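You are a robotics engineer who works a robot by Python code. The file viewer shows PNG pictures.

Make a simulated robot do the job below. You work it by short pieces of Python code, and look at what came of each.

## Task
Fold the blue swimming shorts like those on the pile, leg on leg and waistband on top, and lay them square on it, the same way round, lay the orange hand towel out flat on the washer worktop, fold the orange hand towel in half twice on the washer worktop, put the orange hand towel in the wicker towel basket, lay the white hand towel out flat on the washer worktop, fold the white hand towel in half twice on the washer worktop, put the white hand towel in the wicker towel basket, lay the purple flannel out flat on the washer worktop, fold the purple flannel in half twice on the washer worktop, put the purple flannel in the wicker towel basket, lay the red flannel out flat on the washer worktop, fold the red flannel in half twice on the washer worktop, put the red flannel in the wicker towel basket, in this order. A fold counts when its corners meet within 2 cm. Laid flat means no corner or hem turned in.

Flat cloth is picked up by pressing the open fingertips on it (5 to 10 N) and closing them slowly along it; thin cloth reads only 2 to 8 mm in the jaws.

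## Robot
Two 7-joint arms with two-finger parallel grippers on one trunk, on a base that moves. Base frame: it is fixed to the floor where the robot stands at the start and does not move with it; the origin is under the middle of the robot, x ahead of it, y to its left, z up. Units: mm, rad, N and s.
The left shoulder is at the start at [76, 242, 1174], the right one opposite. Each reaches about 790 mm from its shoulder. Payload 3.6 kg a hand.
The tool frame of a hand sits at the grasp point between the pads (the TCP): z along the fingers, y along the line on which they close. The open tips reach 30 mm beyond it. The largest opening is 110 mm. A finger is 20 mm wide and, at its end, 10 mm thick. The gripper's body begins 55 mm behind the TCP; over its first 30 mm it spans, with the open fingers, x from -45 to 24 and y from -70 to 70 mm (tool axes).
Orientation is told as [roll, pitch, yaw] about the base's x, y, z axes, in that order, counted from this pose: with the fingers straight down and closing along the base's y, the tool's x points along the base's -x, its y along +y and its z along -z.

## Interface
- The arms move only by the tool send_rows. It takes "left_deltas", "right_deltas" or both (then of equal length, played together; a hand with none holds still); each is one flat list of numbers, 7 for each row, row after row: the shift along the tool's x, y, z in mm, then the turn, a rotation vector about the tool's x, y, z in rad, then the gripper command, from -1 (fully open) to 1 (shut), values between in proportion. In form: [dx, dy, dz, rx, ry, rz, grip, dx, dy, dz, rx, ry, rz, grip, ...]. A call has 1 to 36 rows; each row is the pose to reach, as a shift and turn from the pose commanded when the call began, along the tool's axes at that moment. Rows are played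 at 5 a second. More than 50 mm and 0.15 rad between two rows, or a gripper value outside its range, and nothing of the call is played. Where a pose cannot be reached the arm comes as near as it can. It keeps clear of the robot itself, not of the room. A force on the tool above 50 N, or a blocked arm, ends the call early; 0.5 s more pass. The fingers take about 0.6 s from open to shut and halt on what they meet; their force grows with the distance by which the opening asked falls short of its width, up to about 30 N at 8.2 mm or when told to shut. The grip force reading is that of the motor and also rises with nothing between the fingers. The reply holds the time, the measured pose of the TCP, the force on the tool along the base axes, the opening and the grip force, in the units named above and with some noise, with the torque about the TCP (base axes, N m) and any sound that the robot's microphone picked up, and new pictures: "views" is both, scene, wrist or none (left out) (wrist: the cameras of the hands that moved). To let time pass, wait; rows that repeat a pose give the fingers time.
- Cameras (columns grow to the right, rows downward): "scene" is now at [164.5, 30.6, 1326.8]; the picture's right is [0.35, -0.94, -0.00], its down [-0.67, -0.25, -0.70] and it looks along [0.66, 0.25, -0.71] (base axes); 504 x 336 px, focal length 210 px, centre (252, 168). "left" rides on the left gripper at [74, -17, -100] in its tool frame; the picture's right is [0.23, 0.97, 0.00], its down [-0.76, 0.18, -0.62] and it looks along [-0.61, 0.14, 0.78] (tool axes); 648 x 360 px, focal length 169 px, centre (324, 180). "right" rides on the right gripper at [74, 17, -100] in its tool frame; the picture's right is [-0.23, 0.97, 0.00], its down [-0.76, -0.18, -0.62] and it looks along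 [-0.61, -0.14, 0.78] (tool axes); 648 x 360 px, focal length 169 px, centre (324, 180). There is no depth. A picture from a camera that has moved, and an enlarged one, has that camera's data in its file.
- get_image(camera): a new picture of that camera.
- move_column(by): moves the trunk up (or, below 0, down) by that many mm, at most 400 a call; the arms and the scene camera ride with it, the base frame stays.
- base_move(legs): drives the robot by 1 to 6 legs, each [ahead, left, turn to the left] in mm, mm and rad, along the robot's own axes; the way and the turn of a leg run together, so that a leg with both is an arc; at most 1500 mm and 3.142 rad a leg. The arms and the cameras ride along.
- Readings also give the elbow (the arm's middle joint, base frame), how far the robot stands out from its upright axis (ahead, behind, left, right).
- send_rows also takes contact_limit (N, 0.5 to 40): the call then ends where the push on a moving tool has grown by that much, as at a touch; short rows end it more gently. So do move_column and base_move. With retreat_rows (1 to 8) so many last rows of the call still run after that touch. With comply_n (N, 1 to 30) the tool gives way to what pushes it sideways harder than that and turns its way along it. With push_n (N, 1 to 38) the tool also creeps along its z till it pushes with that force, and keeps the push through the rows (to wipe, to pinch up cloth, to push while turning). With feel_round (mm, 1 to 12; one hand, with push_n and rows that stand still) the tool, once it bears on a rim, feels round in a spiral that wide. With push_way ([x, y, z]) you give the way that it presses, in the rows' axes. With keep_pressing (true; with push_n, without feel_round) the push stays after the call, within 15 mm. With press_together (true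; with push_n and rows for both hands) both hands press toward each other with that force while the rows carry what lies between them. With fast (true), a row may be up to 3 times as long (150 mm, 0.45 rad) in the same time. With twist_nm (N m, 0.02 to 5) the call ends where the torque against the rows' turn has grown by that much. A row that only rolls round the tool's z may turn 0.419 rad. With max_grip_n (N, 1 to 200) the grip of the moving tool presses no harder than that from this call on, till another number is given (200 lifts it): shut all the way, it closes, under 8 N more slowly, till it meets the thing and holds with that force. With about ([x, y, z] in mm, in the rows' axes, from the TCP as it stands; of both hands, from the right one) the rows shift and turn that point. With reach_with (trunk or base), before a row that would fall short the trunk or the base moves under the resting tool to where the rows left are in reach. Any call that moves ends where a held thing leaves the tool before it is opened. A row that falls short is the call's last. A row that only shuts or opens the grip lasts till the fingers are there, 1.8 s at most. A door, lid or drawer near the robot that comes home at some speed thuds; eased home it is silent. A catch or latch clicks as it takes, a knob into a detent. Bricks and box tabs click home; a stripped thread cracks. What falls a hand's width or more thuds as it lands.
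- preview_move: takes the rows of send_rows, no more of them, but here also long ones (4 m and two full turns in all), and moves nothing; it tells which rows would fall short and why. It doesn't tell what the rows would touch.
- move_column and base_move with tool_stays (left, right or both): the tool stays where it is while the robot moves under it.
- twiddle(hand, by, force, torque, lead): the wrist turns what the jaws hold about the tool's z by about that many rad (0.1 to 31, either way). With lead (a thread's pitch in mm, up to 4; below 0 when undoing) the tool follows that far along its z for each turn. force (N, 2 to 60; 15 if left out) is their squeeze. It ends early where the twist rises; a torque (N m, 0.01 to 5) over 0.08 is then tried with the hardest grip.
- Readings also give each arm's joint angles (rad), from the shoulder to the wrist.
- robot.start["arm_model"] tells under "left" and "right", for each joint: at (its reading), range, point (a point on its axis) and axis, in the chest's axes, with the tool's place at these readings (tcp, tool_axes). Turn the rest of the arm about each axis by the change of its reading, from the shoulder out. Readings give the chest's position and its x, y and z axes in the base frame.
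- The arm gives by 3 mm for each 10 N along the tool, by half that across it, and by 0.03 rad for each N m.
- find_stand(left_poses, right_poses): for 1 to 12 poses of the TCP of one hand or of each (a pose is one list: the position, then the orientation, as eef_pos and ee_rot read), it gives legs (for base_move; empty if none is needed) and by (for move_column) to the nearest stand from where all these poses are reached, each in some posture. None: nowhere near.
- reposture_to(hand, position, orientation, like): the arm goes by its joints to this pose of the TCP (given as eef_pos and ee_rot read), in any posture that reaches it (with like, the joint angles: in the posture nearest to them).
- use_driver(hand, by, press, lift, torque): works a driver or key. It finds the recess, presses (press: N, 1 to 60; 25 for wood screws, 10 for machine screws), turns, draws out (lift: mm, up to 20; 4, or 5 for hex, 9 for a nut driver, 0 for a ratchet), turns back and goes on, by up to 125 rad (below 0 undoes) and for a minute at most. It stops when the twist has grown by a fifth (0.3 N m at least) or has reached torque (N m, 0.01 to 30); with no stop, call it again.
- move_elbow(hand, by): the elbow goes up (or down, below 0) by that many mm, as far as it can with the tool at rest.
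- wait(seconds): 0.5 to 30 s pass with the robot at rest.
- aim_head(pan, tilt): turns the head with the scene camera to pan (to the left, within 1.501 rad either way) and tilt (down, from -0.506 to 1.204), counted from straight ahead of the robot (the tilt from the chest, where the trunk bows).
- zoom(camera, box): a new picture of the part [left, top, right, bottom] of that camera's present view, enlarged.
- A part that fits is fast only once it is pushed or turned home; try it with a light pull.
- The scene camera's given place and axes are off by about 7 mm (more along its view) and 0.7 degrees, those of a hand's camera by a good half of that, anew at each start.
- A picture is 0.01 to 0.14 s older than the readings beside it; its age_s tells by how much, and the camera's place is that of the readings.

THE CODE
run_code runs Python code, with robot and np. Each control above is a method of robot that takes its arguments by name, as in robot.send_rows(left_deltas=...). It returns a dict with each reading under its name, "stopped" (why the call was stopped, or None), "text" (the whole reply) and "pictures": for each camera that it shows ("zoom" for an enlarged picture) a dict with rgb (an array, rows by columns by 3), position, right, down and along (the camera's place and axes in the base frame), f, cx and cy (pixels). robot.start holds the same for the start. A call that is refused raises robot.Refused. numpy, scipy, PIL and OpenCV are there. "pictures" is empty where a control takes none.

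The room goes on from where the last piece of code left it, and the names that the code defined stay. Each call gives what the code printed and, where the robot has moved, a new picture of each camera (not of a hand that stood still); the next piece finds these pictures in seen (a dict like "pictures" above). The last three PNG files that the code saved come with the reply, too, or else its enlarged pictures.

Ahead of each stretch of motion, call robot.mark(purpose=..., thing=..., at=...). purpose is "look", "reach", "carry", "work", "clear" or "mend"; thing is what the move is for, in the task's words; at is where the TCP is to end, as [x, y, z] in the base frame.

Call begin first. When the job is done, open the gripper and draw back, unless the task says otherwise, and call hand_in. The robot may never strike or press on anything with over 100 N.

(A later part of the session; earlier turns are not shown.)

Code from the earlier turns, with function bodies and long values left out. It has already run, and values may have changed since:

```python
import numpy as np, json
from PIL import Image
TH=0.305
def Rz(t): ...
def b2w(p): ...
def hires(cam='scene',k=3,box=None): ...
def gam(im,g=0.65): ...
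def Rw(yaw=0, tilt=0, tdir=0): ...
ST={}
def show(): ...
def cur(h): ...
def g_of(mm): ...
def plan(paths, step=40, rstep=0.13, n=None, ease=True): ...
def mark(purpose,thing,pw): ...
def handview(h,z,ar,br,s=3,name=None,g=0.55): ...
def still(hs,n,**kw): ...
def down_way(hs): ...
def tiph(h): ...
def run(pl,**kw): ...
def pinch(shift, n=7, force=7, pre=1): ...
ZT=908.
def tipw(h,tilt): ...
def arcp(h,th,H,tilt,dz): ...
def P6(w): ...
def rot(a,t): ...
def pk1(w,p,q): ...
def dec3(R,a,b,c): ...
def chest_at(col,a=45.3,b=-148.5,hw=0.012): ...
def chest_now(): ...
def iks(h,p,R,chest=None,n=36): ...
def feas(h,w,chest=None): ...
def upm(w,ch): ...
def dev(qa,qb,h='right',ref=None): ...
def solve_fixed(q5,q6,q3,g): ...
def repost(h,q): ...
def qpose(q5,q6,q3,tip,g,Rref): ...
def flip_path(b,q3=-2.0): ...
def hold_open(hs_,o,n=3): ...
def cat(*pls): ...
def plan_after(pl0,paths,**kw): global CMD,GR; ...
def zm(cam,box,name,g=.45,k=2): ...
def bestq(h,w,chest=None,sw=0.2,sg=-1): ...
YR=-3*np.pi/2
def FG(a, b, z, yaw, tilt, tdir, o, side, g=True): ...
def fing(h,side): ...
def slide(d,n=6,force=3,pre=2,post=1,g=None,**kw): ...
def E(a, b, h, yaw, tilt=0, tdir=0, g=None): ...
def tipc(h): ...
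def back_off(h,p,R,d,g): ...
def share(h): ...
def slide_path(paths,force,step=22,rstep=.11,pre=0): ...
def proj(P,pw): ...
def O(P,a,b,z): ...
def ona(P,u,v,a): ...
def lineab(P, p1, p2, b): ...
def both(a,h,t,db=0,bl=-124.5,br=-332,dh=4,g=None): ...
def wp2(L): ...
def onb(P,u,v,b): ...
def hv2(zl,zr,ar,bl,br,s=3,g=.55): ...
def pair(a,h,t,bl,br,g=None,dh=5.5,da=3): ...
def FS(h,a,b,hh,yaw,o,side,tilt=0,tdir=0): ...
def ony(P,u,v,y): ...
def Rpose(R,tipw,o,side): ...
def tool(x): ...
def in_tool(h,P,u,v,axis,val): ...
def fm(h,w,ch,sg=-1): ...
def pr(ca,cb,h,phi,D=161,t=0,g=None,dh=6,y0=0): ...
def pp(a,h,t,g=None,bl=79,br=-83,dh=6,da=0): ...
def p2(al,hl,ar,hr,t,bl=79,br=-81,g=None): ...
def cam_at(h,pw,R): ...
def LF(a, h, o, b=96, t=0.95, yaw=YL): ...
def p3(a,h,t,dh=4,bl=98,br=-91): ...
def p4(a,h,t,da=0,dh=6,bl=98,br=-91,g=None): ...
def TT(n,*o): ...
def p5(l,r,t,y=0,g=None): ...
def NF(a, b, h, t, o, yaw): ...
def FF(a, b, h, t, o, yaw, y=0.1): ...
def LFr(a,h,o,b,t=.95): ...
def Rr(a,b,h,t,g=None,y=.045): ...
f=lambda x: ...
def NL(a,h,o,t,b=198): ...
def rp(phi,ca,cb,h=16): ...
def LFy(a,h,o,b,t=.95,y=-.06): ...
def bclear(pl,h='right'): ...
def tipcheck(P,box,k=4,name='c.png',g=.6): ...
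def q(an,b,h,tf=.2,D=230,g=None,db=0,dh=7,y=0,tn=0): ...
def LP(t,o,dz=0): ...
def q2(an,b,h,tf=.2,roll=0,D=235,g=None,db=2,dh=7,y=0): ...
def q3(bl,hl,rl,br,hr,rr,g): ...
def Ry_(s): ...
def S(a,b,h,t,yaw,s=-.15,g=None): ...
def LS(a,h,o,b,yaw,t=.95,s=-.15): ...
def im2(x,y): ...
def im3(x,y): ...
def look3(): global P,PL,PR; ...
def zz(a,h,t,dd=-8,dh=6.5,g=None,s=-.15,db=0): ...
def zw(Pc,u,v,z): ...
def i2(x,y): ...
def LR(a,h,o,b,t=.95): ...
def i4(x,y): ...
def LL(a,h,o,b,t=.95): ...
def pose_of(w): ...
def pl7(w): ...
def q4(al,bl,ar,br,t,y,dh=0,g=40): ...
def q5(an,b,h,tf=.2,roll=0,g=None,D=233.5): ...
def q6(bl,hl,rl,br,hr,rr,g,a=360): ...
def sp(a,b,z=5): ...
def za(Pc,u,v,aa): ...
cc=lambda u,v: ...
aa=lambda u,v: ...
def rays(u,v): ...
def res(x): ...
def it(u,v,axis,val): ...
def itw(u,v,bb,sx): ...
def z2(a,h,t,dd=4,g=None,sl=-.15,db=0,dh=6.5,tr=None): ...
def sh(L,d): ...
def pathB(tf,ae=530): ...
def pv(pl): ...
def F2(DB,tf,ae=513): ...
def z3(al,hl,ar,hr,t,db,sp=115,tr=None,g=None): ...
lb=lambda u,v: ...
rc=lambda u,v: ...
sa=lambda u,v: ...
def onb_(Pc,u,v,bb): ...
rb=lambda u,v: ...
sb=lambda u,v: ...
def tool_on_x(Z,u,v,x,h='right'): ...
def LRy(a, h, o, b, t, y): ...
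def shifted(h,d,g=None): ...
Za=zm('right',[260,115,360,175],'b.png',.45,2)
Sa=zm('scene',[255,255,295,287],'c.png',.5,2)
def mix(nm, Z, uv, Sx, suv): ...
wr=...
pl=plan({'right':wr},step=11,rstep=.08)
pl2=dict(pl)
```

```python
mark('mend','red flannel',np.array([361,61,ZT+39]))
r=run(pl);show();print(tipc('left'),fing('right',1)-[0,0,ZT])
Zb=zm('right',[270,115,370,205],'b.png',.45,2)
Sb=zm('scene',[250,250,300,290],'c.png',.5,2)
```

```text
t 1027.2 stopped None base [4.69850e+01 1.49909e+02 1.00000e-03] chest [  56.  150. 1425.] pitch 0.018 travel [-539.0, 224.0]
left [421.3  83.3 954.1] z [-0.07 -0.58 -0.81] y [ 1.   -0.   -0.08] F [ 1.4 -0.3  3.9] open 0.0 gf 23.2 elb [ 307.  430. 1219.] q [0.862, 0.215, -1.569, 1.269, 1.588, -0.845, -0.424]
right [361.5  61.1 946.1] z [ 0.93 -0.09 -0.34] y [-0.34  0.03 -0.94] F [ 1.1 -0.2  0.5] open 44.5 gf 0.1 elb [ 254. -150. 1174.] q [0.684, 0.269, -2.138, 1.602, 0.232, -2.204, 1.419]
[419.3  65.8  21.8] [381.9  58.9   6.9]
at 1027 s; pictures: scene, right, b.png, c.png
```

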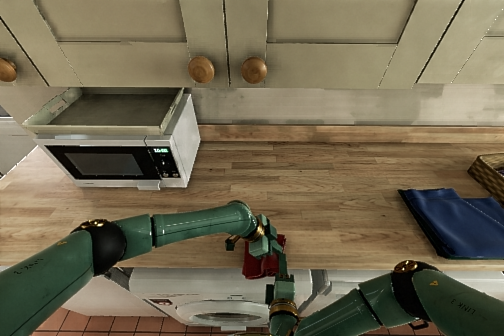

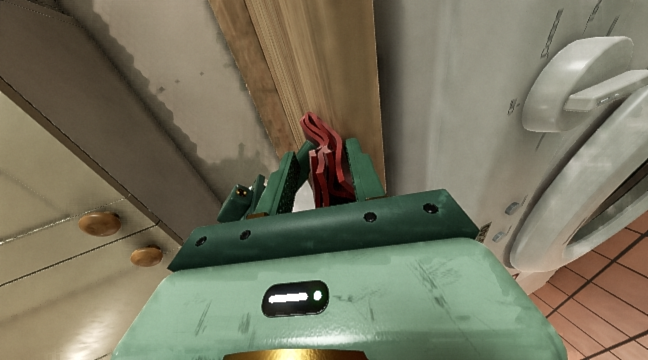

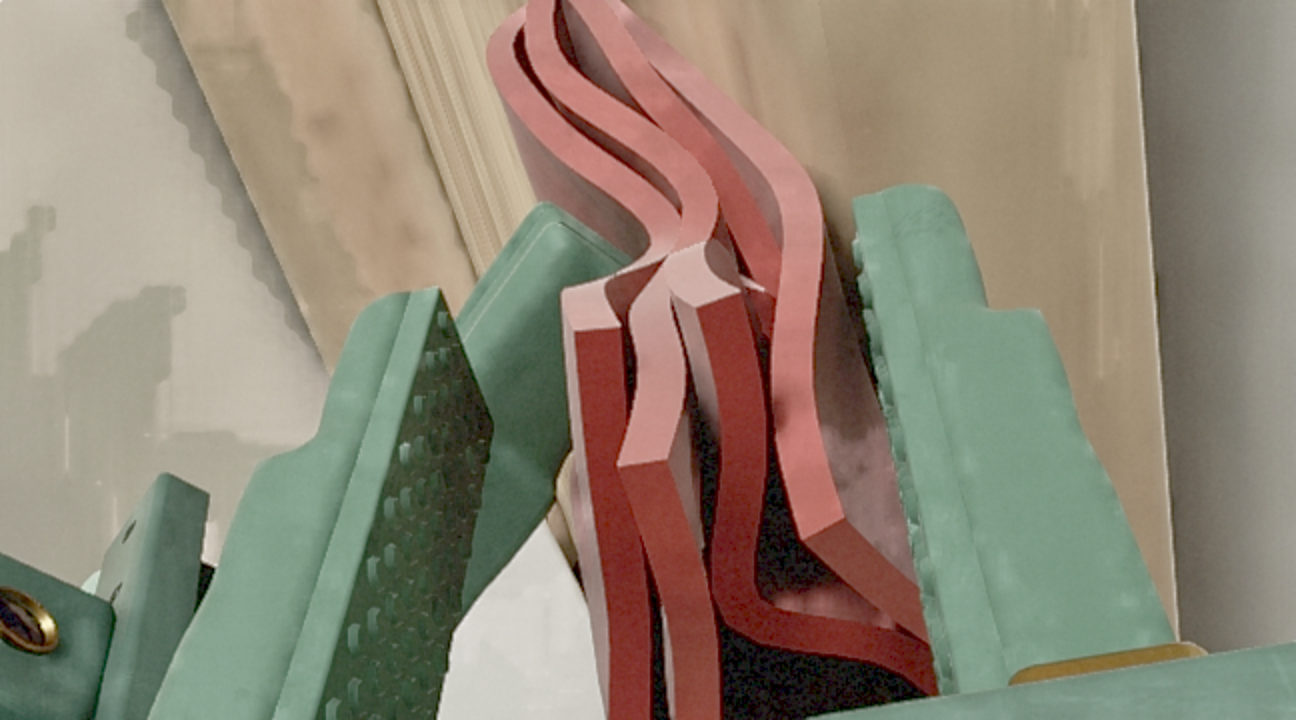

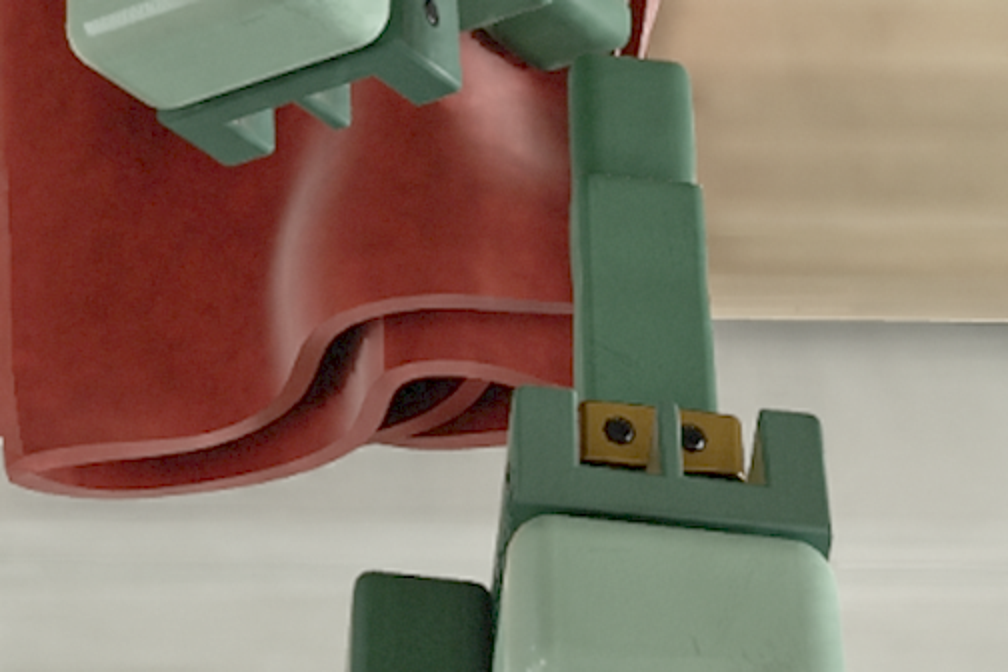

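```python
TT('OU',(Za,345,347),(Zb,598,329));TT('IU',(Za,552,437),(Zb,643,463));TT('T',(Za,552,247),(Zb,718,300))
for n,(u,v) in dict(OU=(598,329),IU=(643,463),T=(718,300),B=(823,528),padtip=(853,198)).items(): print(n,[onb_(Zb,u,v,bb) for bb in(45,49,53,58.5)])
```

```text
OU [443.2  75.1  26.1] [3.7 3.7]
IU [409.6  80.7  21.2] [12.5 12.5]
T [433.8  71.8   5.7] [7.6 7.6]
OU [array([367.4,  45. ,  40. ]), array([376.7,  49. ,  38.7]), array([386. ,  53. ,  37.3]), array([398.7,  58.5,  35.4])]
IU [array([341.5,  45. ,  43.8]), array([348.7,  49. ,  42.7]), array([355.8,  53. ,  41.6]), array([365.6,  58.5,  40.2])]
T [array([363.7,  45. ,  29.6]), array([372.7,  49. ,  27.3]), array([381.7,  53. ,  25.1]), array([394.1,  58.5,  22. ])]
B [array([324.9,  45. ,  36.6]), array([330.6,  49. ,  34.9]), array([336.4,  53. ,  33.2]), array([344.3,  58.5,  30.9])]
padtip [array([374.5,  45. ,  11.2]), array([384.4,  49. ,   7.4]), array([394.3,  53. ,   3.7]), array([407.9,  58.5,  -1.5])]
at 1027 s; pictures: none, as the robot has not moved
```

```python
print('OU',zw(Sb,572,307,35),'IU',zw(Sb,560,385,36),'T',zw(Sb,505,382,25),'B',zw(Sb,505,440,16),zw(Sb,420,445,5))
print('cam',(b2w(Zb['position'])-[0,0,ZT]).round(1))
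for n,pts in dict(B=[(620,10),(700,95),(775,160),(800,200),(797,300),(793,380),(805,460),(823,528)]).items():
    for bb in (52,58,64): print(n,bb,[tuple(onb_(Zb,u,v,bb)[[0,2]]) for u,v in pts])
Zw=zm('right',[250,90,420,230],'a.png',.45,2)
PL=hires('left',2);gam(PL['rgb'][0:500,150:800],.5).resize((1300,1000),Image.BICUBIC).save('c.png')
```

```text
OU [367.7  73.1  35. ] IU [354.9  76.3  36. ] T [358.8  84.4  25. ] B [352.2  84.2  16. ] [354.7  98.    5. ]
cam [255.6  -3.1  56.7]
B 52 [(np.float64(524.1), np.float64(-6.8)), (np.float64(450.5), np.float64(2.4)), (np.float64(412.5), np.float64(5.7)), (np.float64(397.0), np.float64(8.9)), (np.float64(372.6), np.float64(19.7)), (np.float64(357.7), np.float64(26.4)), (np.float64(344.6), np.float64(30.9)), (np.float64(335.0), np.float64(33.6))]
B 58 [(np.float64(553.4), np.float64(-13.7)), (np.float64(471.7), np.float64(-3.5)), (np.float64(429.6), np.float64(0.2)), (np.float64(412.4), np.float64(3.7)), (np.float64(385.4), np.float64(15.7)), (np.float64(368.8), np.float64(23.1)), (np.float64(354.3), np.float64(28.1)), (np.float64(343.6), np.float64(31.1))]
B 64 [(np.float64(582.6), np.float64(-20.6)), (np.float64(493.0), np.float64(-9.5)), (np.float64(446.7), np.float64(-5.4)), (np.float64(427.8), np.float64(-1.5)), (np.float64(398.1), np.float64(11.6)), (np.float64(379.9), np.float64(19.8)), (np.float64(364.0), np.float64(25.3)), (np.float64(352.2), np.float64(28.6))]
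at 1027 s; pictures: a.png, c.png
```

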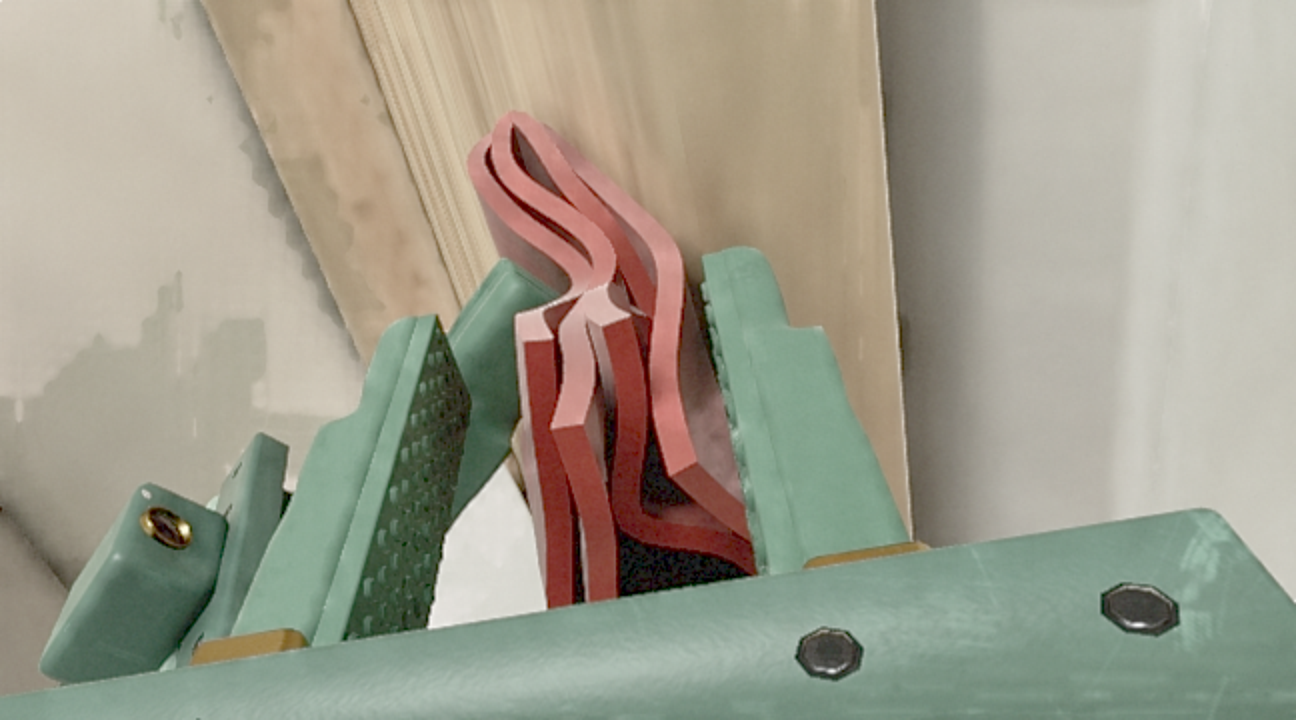

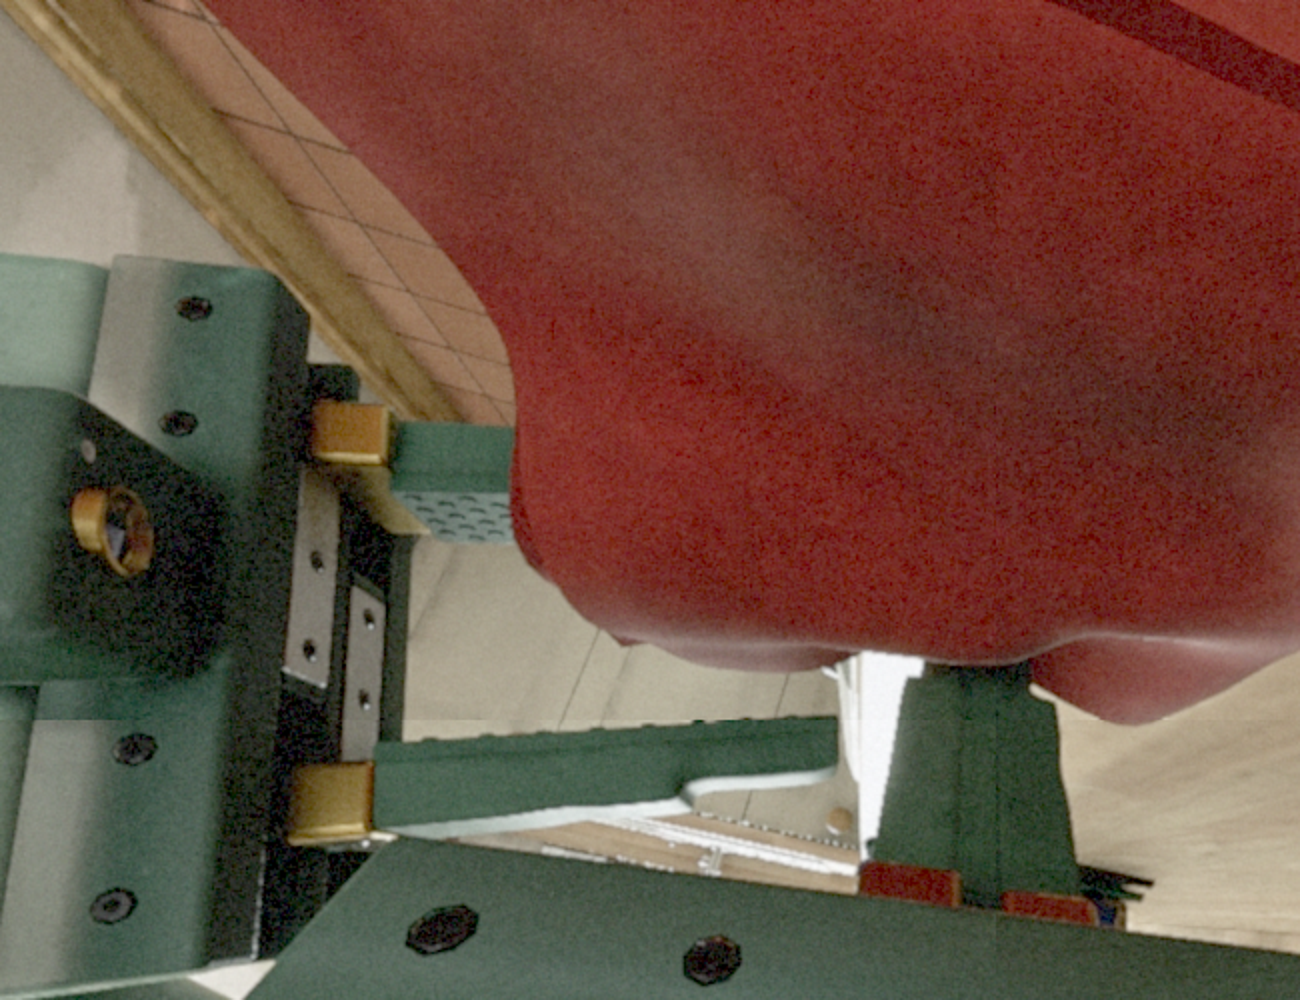

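```python
mark('mend','red flannel',np.array([352,65,ZT+15]))
wr=[LRy(381.5,-2,43,58,1.32,-.1),LRy(381.5,-8,38,60,1.38,-.1),LRy(381,-5,27,64,1.38,-.1)]
pl=plan({'right':wr},step=5,rstep=.05)
pl2=dict(pl);pl2['left']=still(['left'],len(pl['right']))['left']
if pv(pl2):
    r=run(pl);show();print(tipc('left'),fing('right',1)-[0,0,ZT],fing('right',-1)-[0,0,ZT])
    Zc=zm('right',[270,115,370,205],'b.png',.45,2)
    Sc=zm('scene',[250,250,300,290],'c.png',.5,2)
```

```text
8 rows: every row is in reach | clearances {'hands': 19}
t 1029.1 stopped None base [4.69850e+01 1.49909e+02 1.00000e-03] chest [  55.  150. 1425.] pitch 0.017 travel [-539.0, 224.0]
left [420.8  83.3 954.1] z [-0.07 -0.58 -0.81] y [ 1.   -0.   -0.08] F [ 0.7 -0.   4.1] open 0.0 gf 23.4 elb [ 307.  430. 1219.] q [0.862, 0.215, -1.569, 1.269, 1.588, -0.846, -0.424]
right [354.9  65.9 921. ] z [ 0.98 -0.1  -0.18] y [-0.18  0.01 -0.98] F [ 1.8 -1.3  2.2] open 26.9 gf 0.9 elb [ 224. -121. 1151.] q [0.564, 0.173, -2.15, 1.316, 0.103, -2.238, 1.532]
[418.8  65.8  21.8] [381.8  63.   -5.7] [386.6  62.6  20.8]
at 1029 s; pictures: scene, right, b.png, c.png
```

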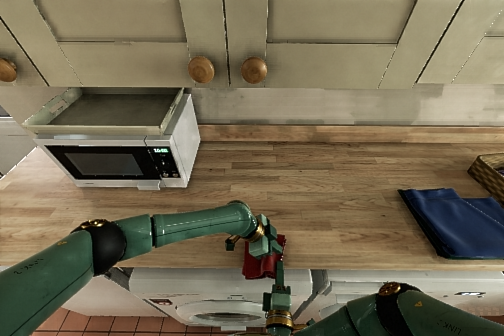

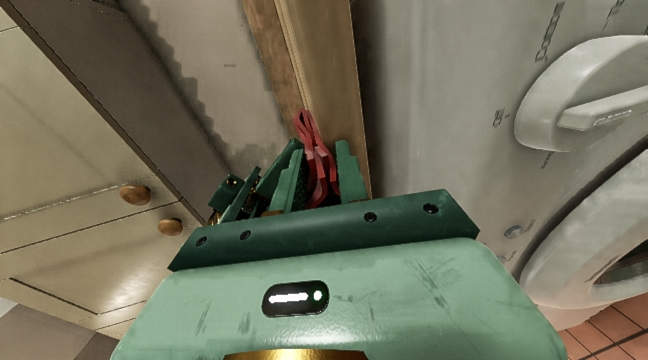

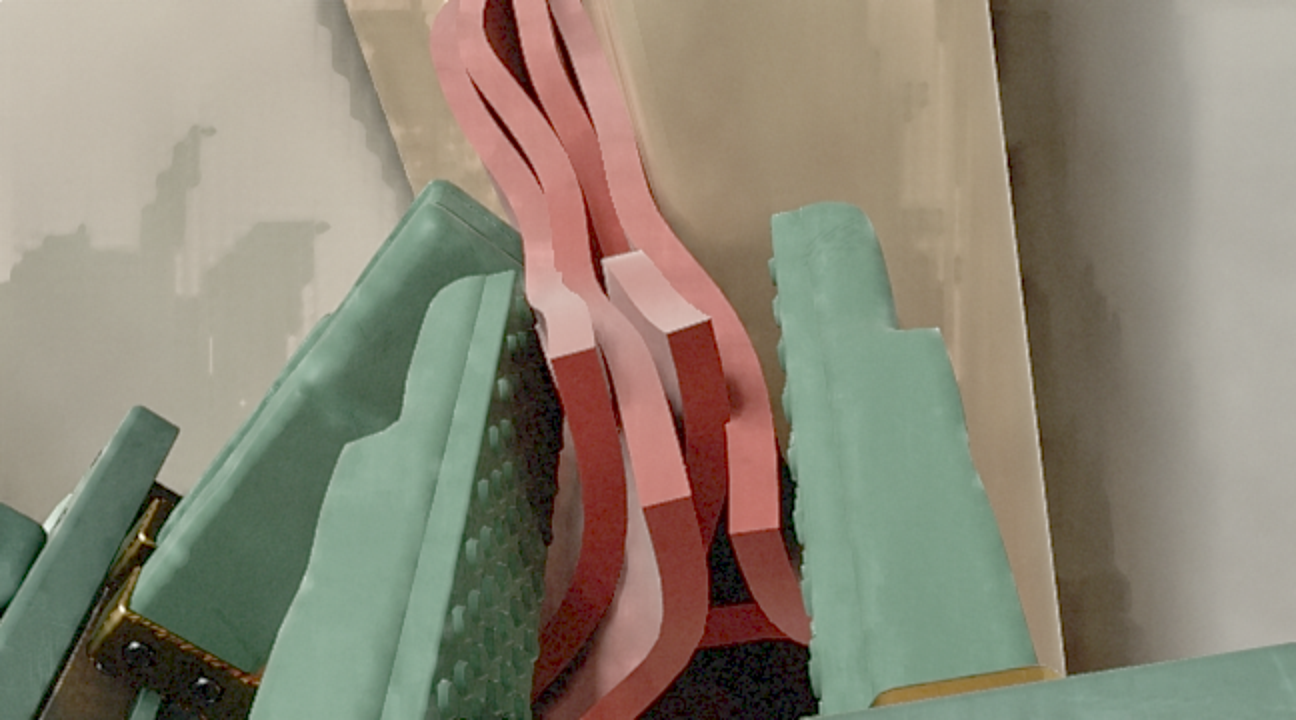

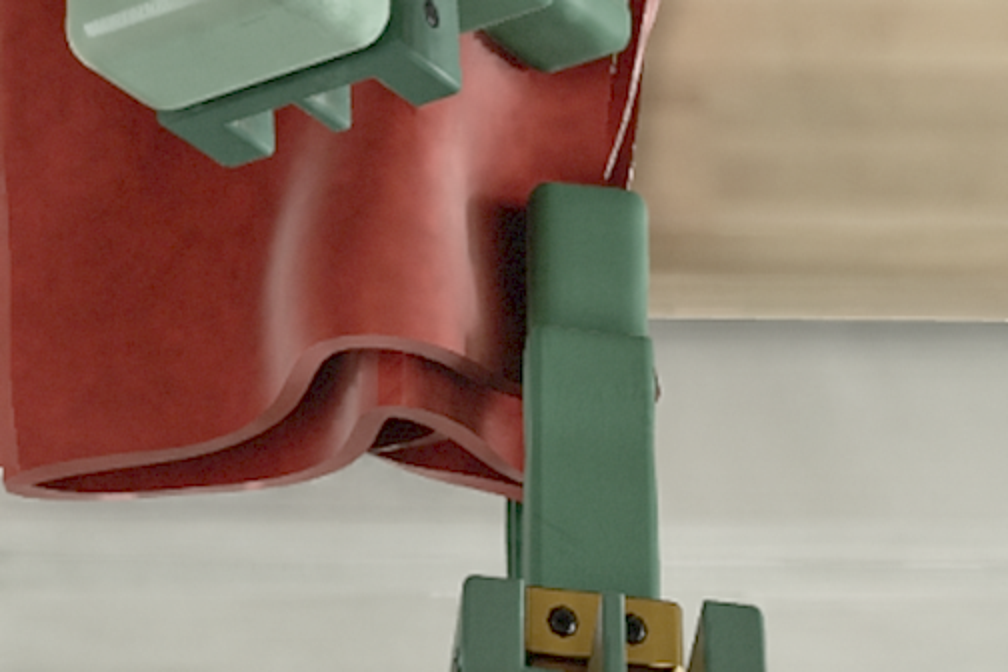

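```python
for n,(u,v) in dict(OU=(574,353),IU=(666,502),T=(689,326),B=(755,530),padtip=(772,214)).items(): print(n,[onb_(Zc,u,v,bb) for bb in(48,52,56,60)])
print('scene: T corner',zw(Sc,660,393,5),'OU edge',zw(Sc,522,392,16),'IU edge',zw(Sc,522,485,9),'B edge',zw(Sc,522,499,0),'finger',zw(Sc,590,186,26))
print('cam',(b2w(Zc['position'])-[0,0,ZT]).round(1))
```

```text
OU [array([351.6,  48. ,  18.2]), array([360.8,  52. ,  18.6]), array([370.1,  56. ,  18.9]), array([379.3,  60. ,  19.3])]
IU [array([324. ,  48. ,  14.4]), array([330.8,  52. ,  14.4]), array([337.6,  56. ,  14.5]), array([344.3,  60. ,  14.5])]
T [array([350.2,  48. ,   8.5]), array([359.3,  52. ,   8. ]), array([368.4,  56. ,   7.5]), array([377.5,  60. ,   6.9])]
B [array([317.7,  48. ,   9.7]), array([323.9,  52. ,   9.3]), array([330.1,  56. ,   8.8]), array([336.3,  60. ,   8.4])]
padtip [array([369.7,  48. ,  -2.9]), array([380.5,  52. ,  -4.5]), array([391.3,  56. ,  -6. ]), array([402.1,  60. ,  -7.5])]
scene: T corner [363.3  54.9   5. ] OU edge [359.9  80.5  16. ] IU edge [347.   80.9   9. ] B edge [347.4  80.2   0. ] finger [391.1  66.8  26. ]
cam [247.3   2.7  14.4]
at 1029 s; pictures: none, as the robot has not moved
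```

```python
def UP(a,b,h,o,t,y=-.1,ph=0,g=None):
    R=Rw(YR+y,t,y)@Rz(ph);Rk=Rz(-TH)@R
    return dict(p=np.array([a,b,ZT+h])-Rk@np.array([0,-o/2,30.]),R=R,g=g_of(o if g is None else g))
def tips(pl):
    for p,R,g in pl['right']:
        o=(1-g)*55
        print('low',(b2w(p+R@np.array([0,o/2,30]))-[0,0,ZT]).round(),'up',(b2w(p+R@np.array([0,-o/2,30]))-[0,0,ZT]).round(),round(o))
def pv2(pl):
    q=dict(pl);q['left']=still(['left'],len(pl['right']))['left'];return pv(q)
wr=[UP(388,61.5,38,58,1.36,ph=.06),UP(399,58,40,70,1.22,ph=.18),UP(400.5,58,25.5,60,1.16,ph=.2),UP(393,59,24.5,56,1.24,ph=.2),UP(387,59.5,24,50,1.32,ph=.2)]
pl=plan({'right':wr},step=5,rstep=.05)
tips(pl);print(pv2(pl))
```

```text
low [379.  65. -11.] up [387.  63.  29.] 40
low [376.  66. -19.] up [388.  61.  38.] 59
low [376.  68. -20.] up [390.  60.  39.] 62
low [376.  70. -22.] up [393.  60.  40.] 65
low [377.  72. -23.] up [397.  59.  40.] 68
low [377.  73. -24.] up [399.  58.  39.] 69
low [378.  72. -27.] up [400.  58.  30.] 63
low [379.  72. -28.] up [399.  58.  25.] 59
low [377.  72. -28.] up [394.  59.  25.] 57
low [376.  71. -26.] up [390.  59.  24.] 54
low [376.  71. -24.] up [388.  59.  24.] 51
low [376.  71. -23.] up [387.  59.  24.] 50
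12 rows: every row is in reach | clearances {'hands': 20}
True
at 1029 s; pictures: scene
```

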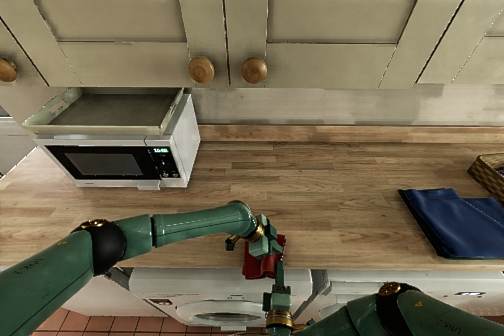

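```python
mark('mend','red flannel',np.array([350,68,ZT-2]))
wr=[UP(388,62,36,68,1.38,ph=.03),UP(399,58,39,68,1.24,ph=.18),UP(400.5,58,25.5,68,1.22,ph=.2),UP(393,59,24.5,68,1.28,ph=.2),UP(387,59.5,24,68,1.35,ph=.2)]
pl=plan({'right':wr},step=6,rstep=.05)
tips(pl)
if pv2(pl):
    r=run(pl);show();print(tipc('left'),fing('right',1)-[0,0,ZT],fing('right',-1)-[0,0,ZT])
    Zd=zm('right',[255,110,375,205],'b.png',.45,2)
    Sd=zm('scene',[250,250,300,290],'c.png',.5,2)
```

```text
low [378.  65. -20.] up [387.  63.  29.] 50
low [375.  66. -31.] up [389.  61.  36.] 68
low [376.  67. -29.] up [391.  60.  37.] 68
low [377.  69. -27.] up [394.  59.  38.] 68
low [378.  71. -25.] up [397.  59.  39.] 68
low [379.  72. -24.] up [399.  58.  39.] 68
low [379.  73. -29.] up [400.  58.  34.] 68
low [379.  74. -36.] up [400.  58.  27.] 68
low [377.  74. -39.] up [396.  59.  25.] 68
low [375.  74. -40.] up [391.  59.  24.] 68
low [374.  74. -41.] up [388.  59.  24.] 68
low [374.  74. -41.] up [387.  60.  24.] 68
12 rows: every row is in reach | clearances {'hands': 22}
t 1032.5 stopped None base [4.69850e+01 1.49909e+02 1.00000e-03] chest [  56.  150. 1426.] pitch 0.017 travel [-539.0, 224.0]
left [421.1  83.4 954.1] z [-0.07 -0.58 -0.81] y [ 1.   -0.   -0.08] F [ 1.  -0.3  4.1] open 0.0 gf 22.9 elb [ 307.  430. 1219.] q [0.862, 0.215, -1.569, 1.269, 1.588, -0.846, -0.424]
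right [352.2  68.9 905.2] z [ 0.97 -0.1  -0.22] y [-0.2   0.22 -0.96] F [ 0.8 -0.   0.9] open 68.5 gf 0.4 elb [ 217. -117. 1147.] q [0.534, 0.161, -2.126, 1.264, 0.058, -2.149, 1.691]
[419.1  65.9  21.8] [374.6  73.5 -42.2] [387.9  58.5  23.3]
at 1033 s; pictures: scene, right, b.png, c.png
```

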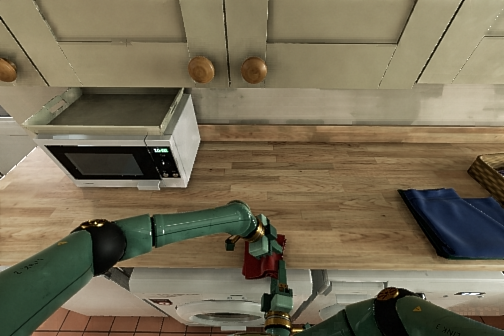

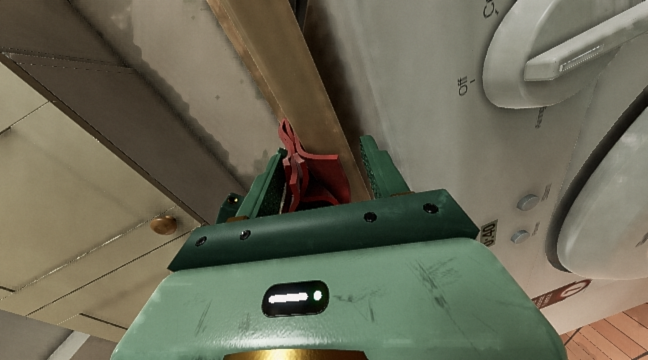

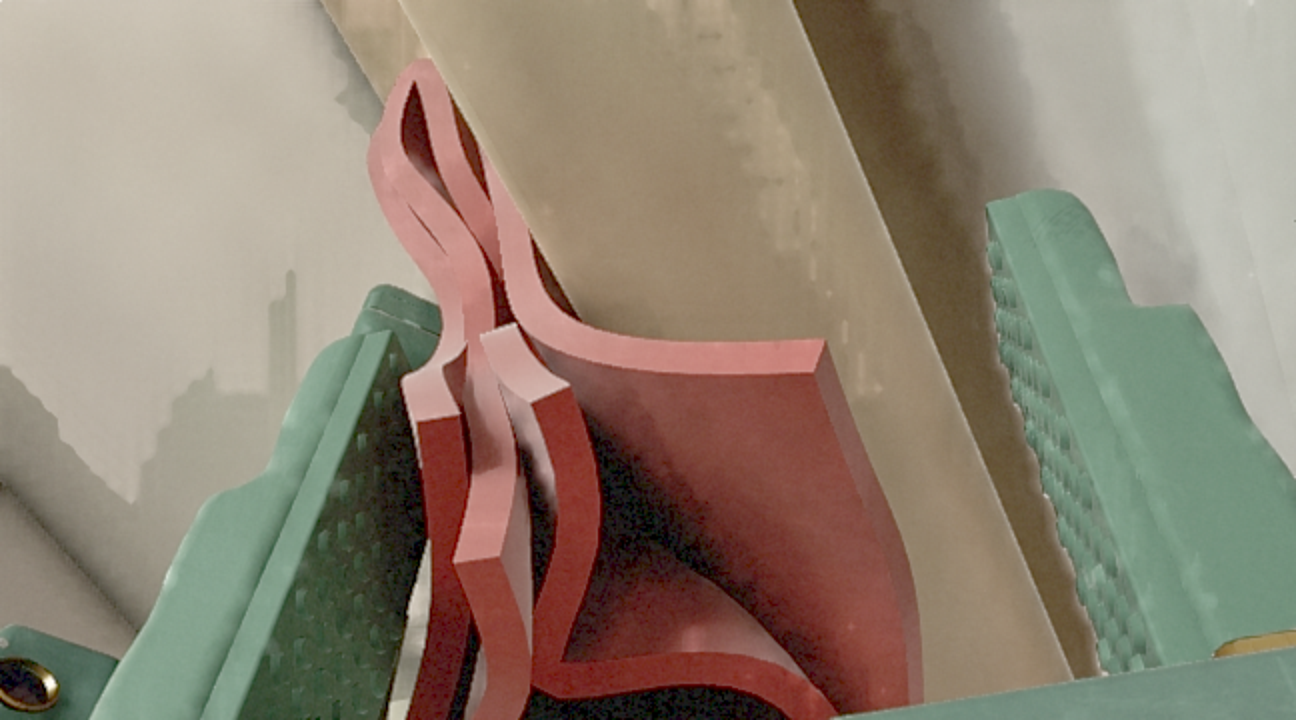

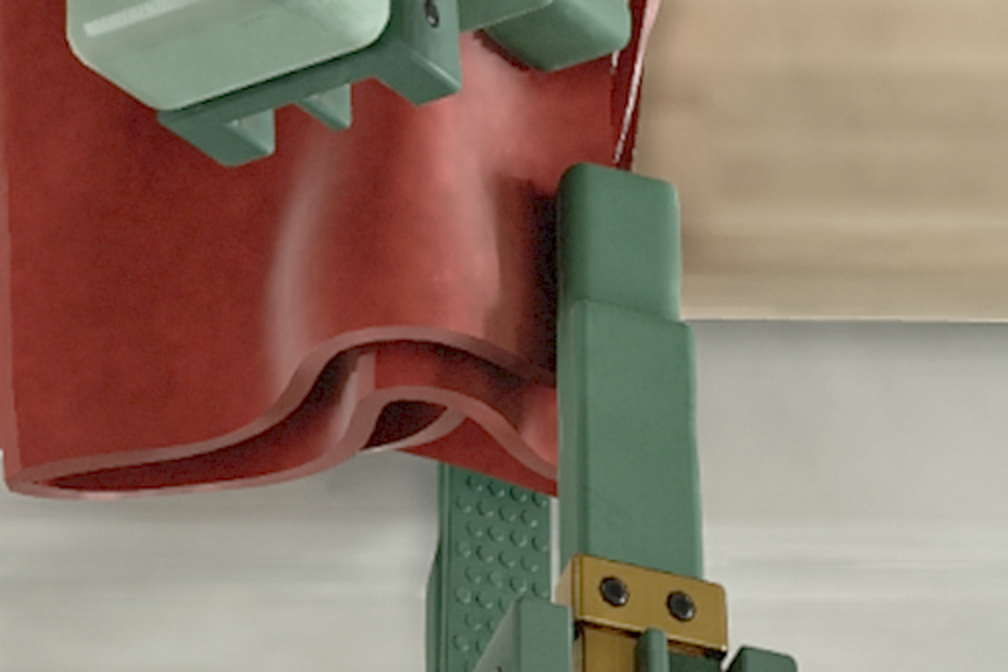

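```python
mark('mend','red flannel',np.array([331,62,ZT+52]))
wr=[UP(376,60,36,72,1.35,ph=.14),UP(356,60,42,66,1.28,ph=.05),LRy(342,-1,52,60,1.25,-.1),LRy(353,8,45,59,1.22,-.1),LRy(356,27,36,59,1.2,-.1)]
pl=plan({'right':wr},step=11,rstep=.07)
tips(pl)
if pv2(pl):
    r=run(pl);show();print(tipc('left'),fing('right',1)-[0,0,ZT],fing('right',-1)-[0,0,ZT])
    Ze=zm('right',[255,100,385,205],'b.png',.45,2)
    Se=zm('scene',[250,250,300,290],'c.png',.5,2)
```

```text
low [369.  73. -38.] up [383.  60.  29.] 70
low [361.  72. -34.] up [376.  60.  36.] 72
low [350.  69. -29.] up [367.  60.  38.] 70
low [340.  67. -24.] up [358.  60.  40.] 67
low [338.  64. -16.] up [356.  60.  43.] 62
low [341.  60.  -2.] up [358.  58.  48.] 53
low [350.  59.   5.] up [366.  58.  49.] 47
low [354.  59.  14.] up [369.  58.  53.] 42
low [356.  59.  22.] up [369.  58.  58.] 38
low [356.  59.  27.] up [369.  58.  61.] 36
10 rows: every row is in reach | clearances {'hands': 40}
t 1035.1 stopped None base [4.69850e+01 1.49909e+02 1.00000e-03] chest [  56.  150. 1426.] pitch 0.017 travel [-539.0, 224.0]
left [421.2  83.5 954.1] z [-0.07 -0.58 -0.81] y [ 1.   -0.   -0.08] F [ 1.  -0.3  4. ] open 0.0 gf 23.2 elb [ 307.  430. 1219.] q [0.862, 0.215, -1.569, 1.267, 1.588, -0.846, -0.424]
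right [335.9  60.3 961.4] z [ 0.93 -0.09 -0.36] y [-0.36  0.03 -0.93] F [1.  0.1 0.6] open 35.3 gf 0.0 elb [ 243. -161. 1170.] q [0.644, 0.305, -2.112, 1.71, 0.244, -2.302, 1.414]
[419.2  66.   21.8] [357.4  58.1  26.1] [370.1  57.   59. ]
at 1035 s; pictures: scene, right, b.png, c.png
```

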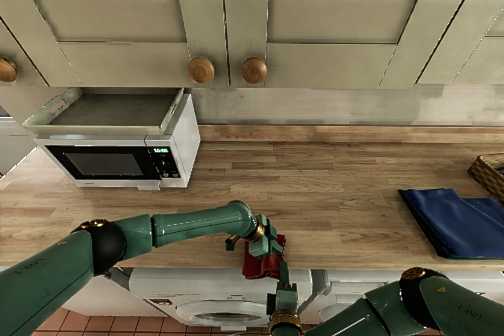

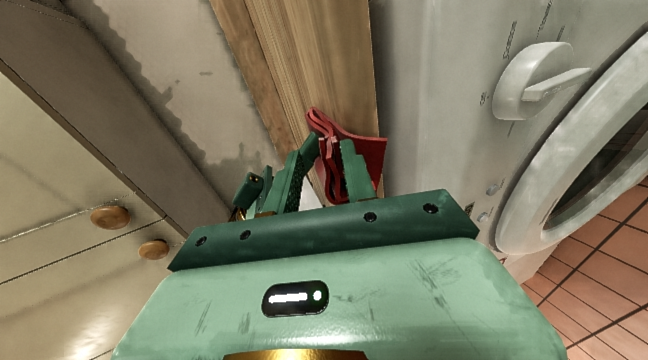

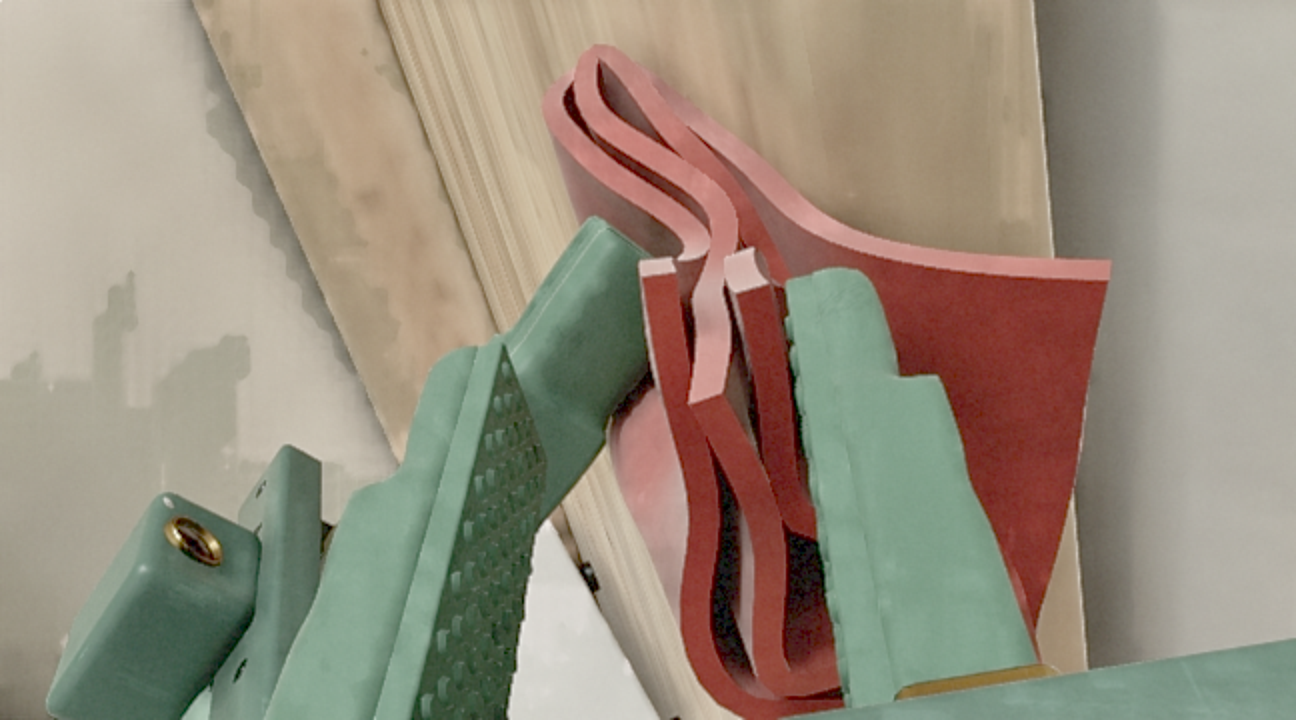

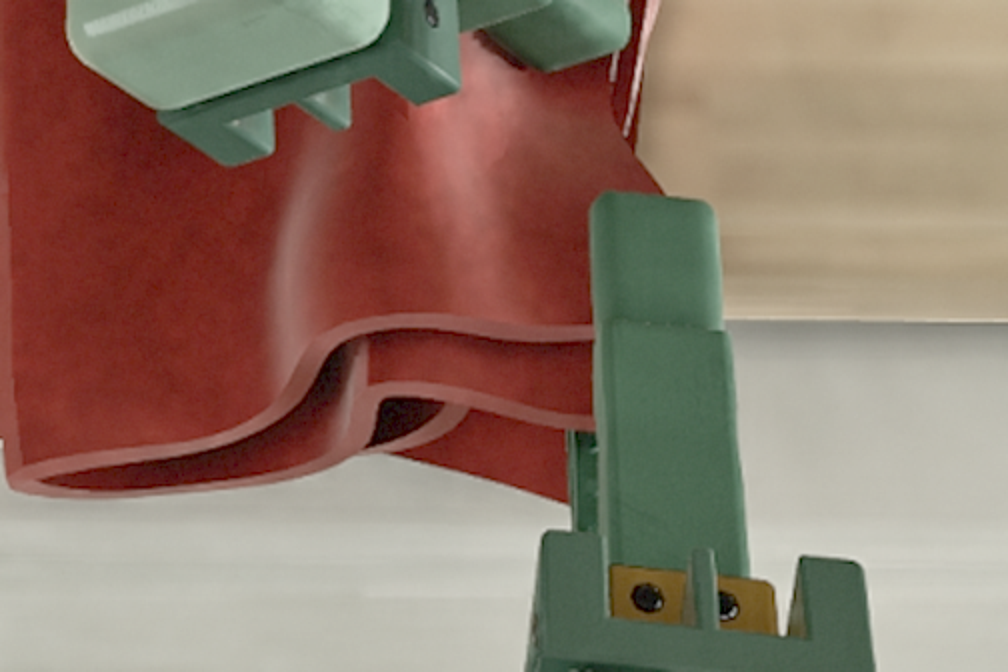

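```python
for n,(u,v) in dict(OU=(657,276),IU=(707,398),T=(753,288),Tedge=(785,450),Tknee=(795,525),B=(1108,271),padtip=(787,279),IUedge=(765,520),IUedge2=(768,660)).items(): print(n,[onb_(Ze,u,v,bb) for bb in((44,48,52,56) if 'edge' not in n and 'knee' not in n else (60,70,80,90))])
print('scene OU',zw(Se,592,333,40),'IU',zw(Se,592,424,35),zw(Se,480,405,33),'T',zw(Se,462,412,20),'B',zw(Se,566,502,-20),'finger',zw(Se,655,195,64))
Zf=zm('right',[305,125,365,185],'a.png',.45,2)
```

```text
OU [array([365.4,  44. ,  40.6]), array([376.7,  48. ,  37.9]), array([388. ,  52. ,  35.1]), array([399.4,  56. ,  32.3])]
IU [array([328.6,  44. ,  48.2]), array([336.8,  48. ,  46.1]), array([345. ,  52. ,  43.9]), array([353.3,  56. ,  41.8])]
T [array([350.3,  44. ,  34. ]), array([360.3,  48. ,  30.7]), array([370.4,  52. ,  27.4]), array([380.4,  56. ,  24. ])]
Tedge [array([341.5,  60. ,  37.7]), array([358.9,  70. ,  32. ]), array([376.3,  80. ,  26.4]), array([393.8,  90. ,  20.7])]
Tknee [array([326.6,  60. ,  43.4]), array([341.6,  70. ,  38.6]), array([356.7,  80. ,  33.9]), array([371.8,  90. ,  29.1])]
B [array([321.3,  44. ,   8.7]), array([328.9,  48. ,   3.3]), array([336.5,  52. ,  -2.1]), array([344.1,  56. ,  -7.6])]
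padtip [array([349. ,  44. ,  30.3]), array([359. ,  48. ,  26.6]), array([368.9,  52. ,  23. ]), array([378.9,  56. ,  19.4])]
IUedge [array([329.7,  60. ,  45.4]), array([345.2,  70. ,  41. ]), array([360.8,  80. ,  36.5]), array([376.3,  90. ,  32.1])]
IUedge2 [array([308.6,  60. ,  54.4]), array([320.9,  70. ,  51.3]), array([333.2,  80. ,  48.3]), array([345.4,  90. ,  45.3])]
scene OU [361.9  70.7  40. ] IU [349.1  71.3  35. ] [352.6  89.8  33. ] T [355.5  91.7  20. ] B [352.9  70.4 -20. ] finger [375.9  61.1  64. ]
at 1035 s; pictures: a.png
```

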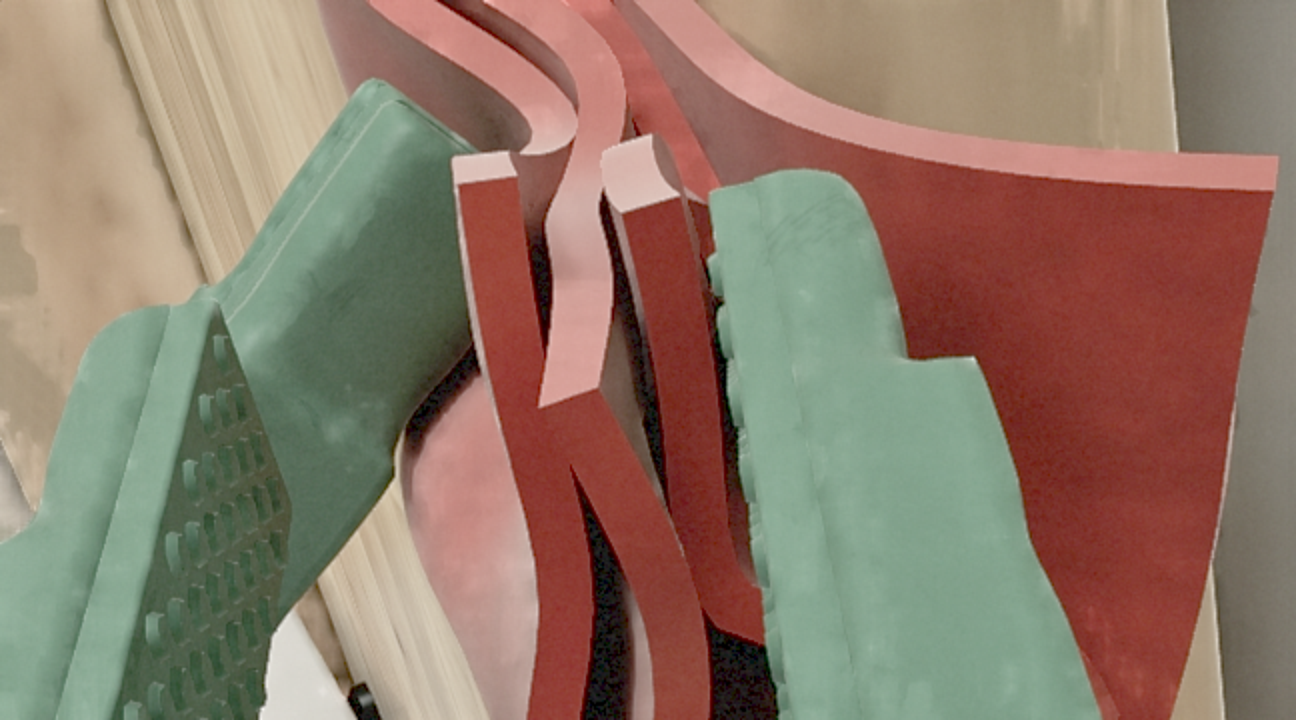

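```python
wr=[LRy(350,29,36,58,1.2,-.1)]
pl=plan({'right':wr},n=3)
r=run(pl);print(fing('right',1)-[0,0,ZT],fing('right',-1)-[0,0,ZT])
Ze=zm('right',[275,105,385,195],'b.png',.45,2)
```

```text
[350.3  57.6  28.1] [363.   56.4  61. ]
at 1036 s; pictures: scene, right, b.png
```

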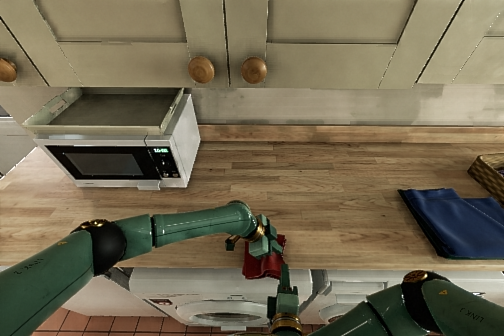

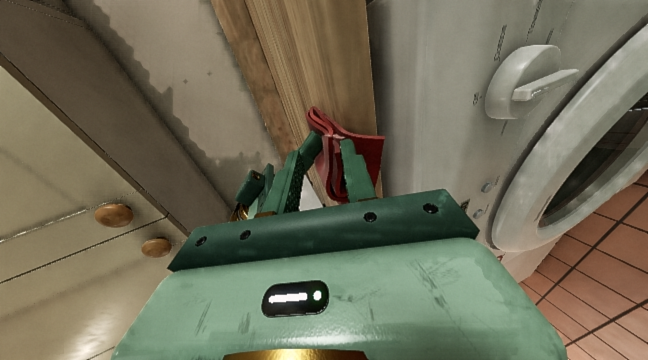

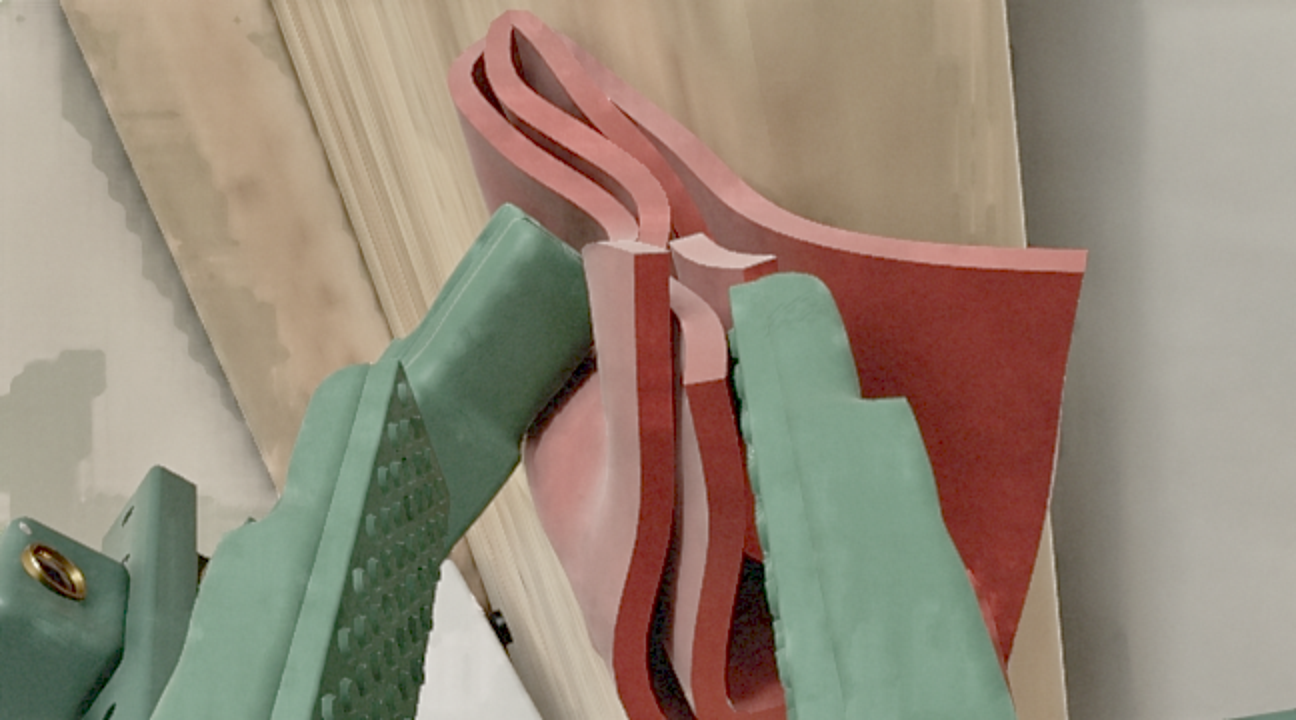

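```python
print('T',onb_(Ze,760,263,47),'hump',onb_(Ze,690,243,48),onb_(Ze,690,243,52))
wr=[LRy(357,36,36,57,1.25,-.1),LRy(366,39,36,56,1.28,-.1),LRy(379,38,36,55,1.28,-.1)]
pl=plan({'right':wr},step=6)
if pv2(pl):
    r=run(pl);print(fing('right',1)-[0,0,ZT],fing('right',-1)-[0,0,ZT],b2w(ST['right_ft_force']).round(1))
    Ze=zm('right',[275,105,385,205],'b.png',.45,2)
    Se=zm('scene',[250,250,300,290],'c.png',.5,2)
```

```text
T [354.8  47.   24.1] hump [371.3  48.   25.6] [382.5  52.   21.8]
7 rows: every row is in reach | clearances {'hands': 36}
[380.4  53.9  37.2] [390.4  53.   71.1] [ 0.4 -0.   0.6]
at 1038 s; pictures: scene, right, b.png, c.png
```

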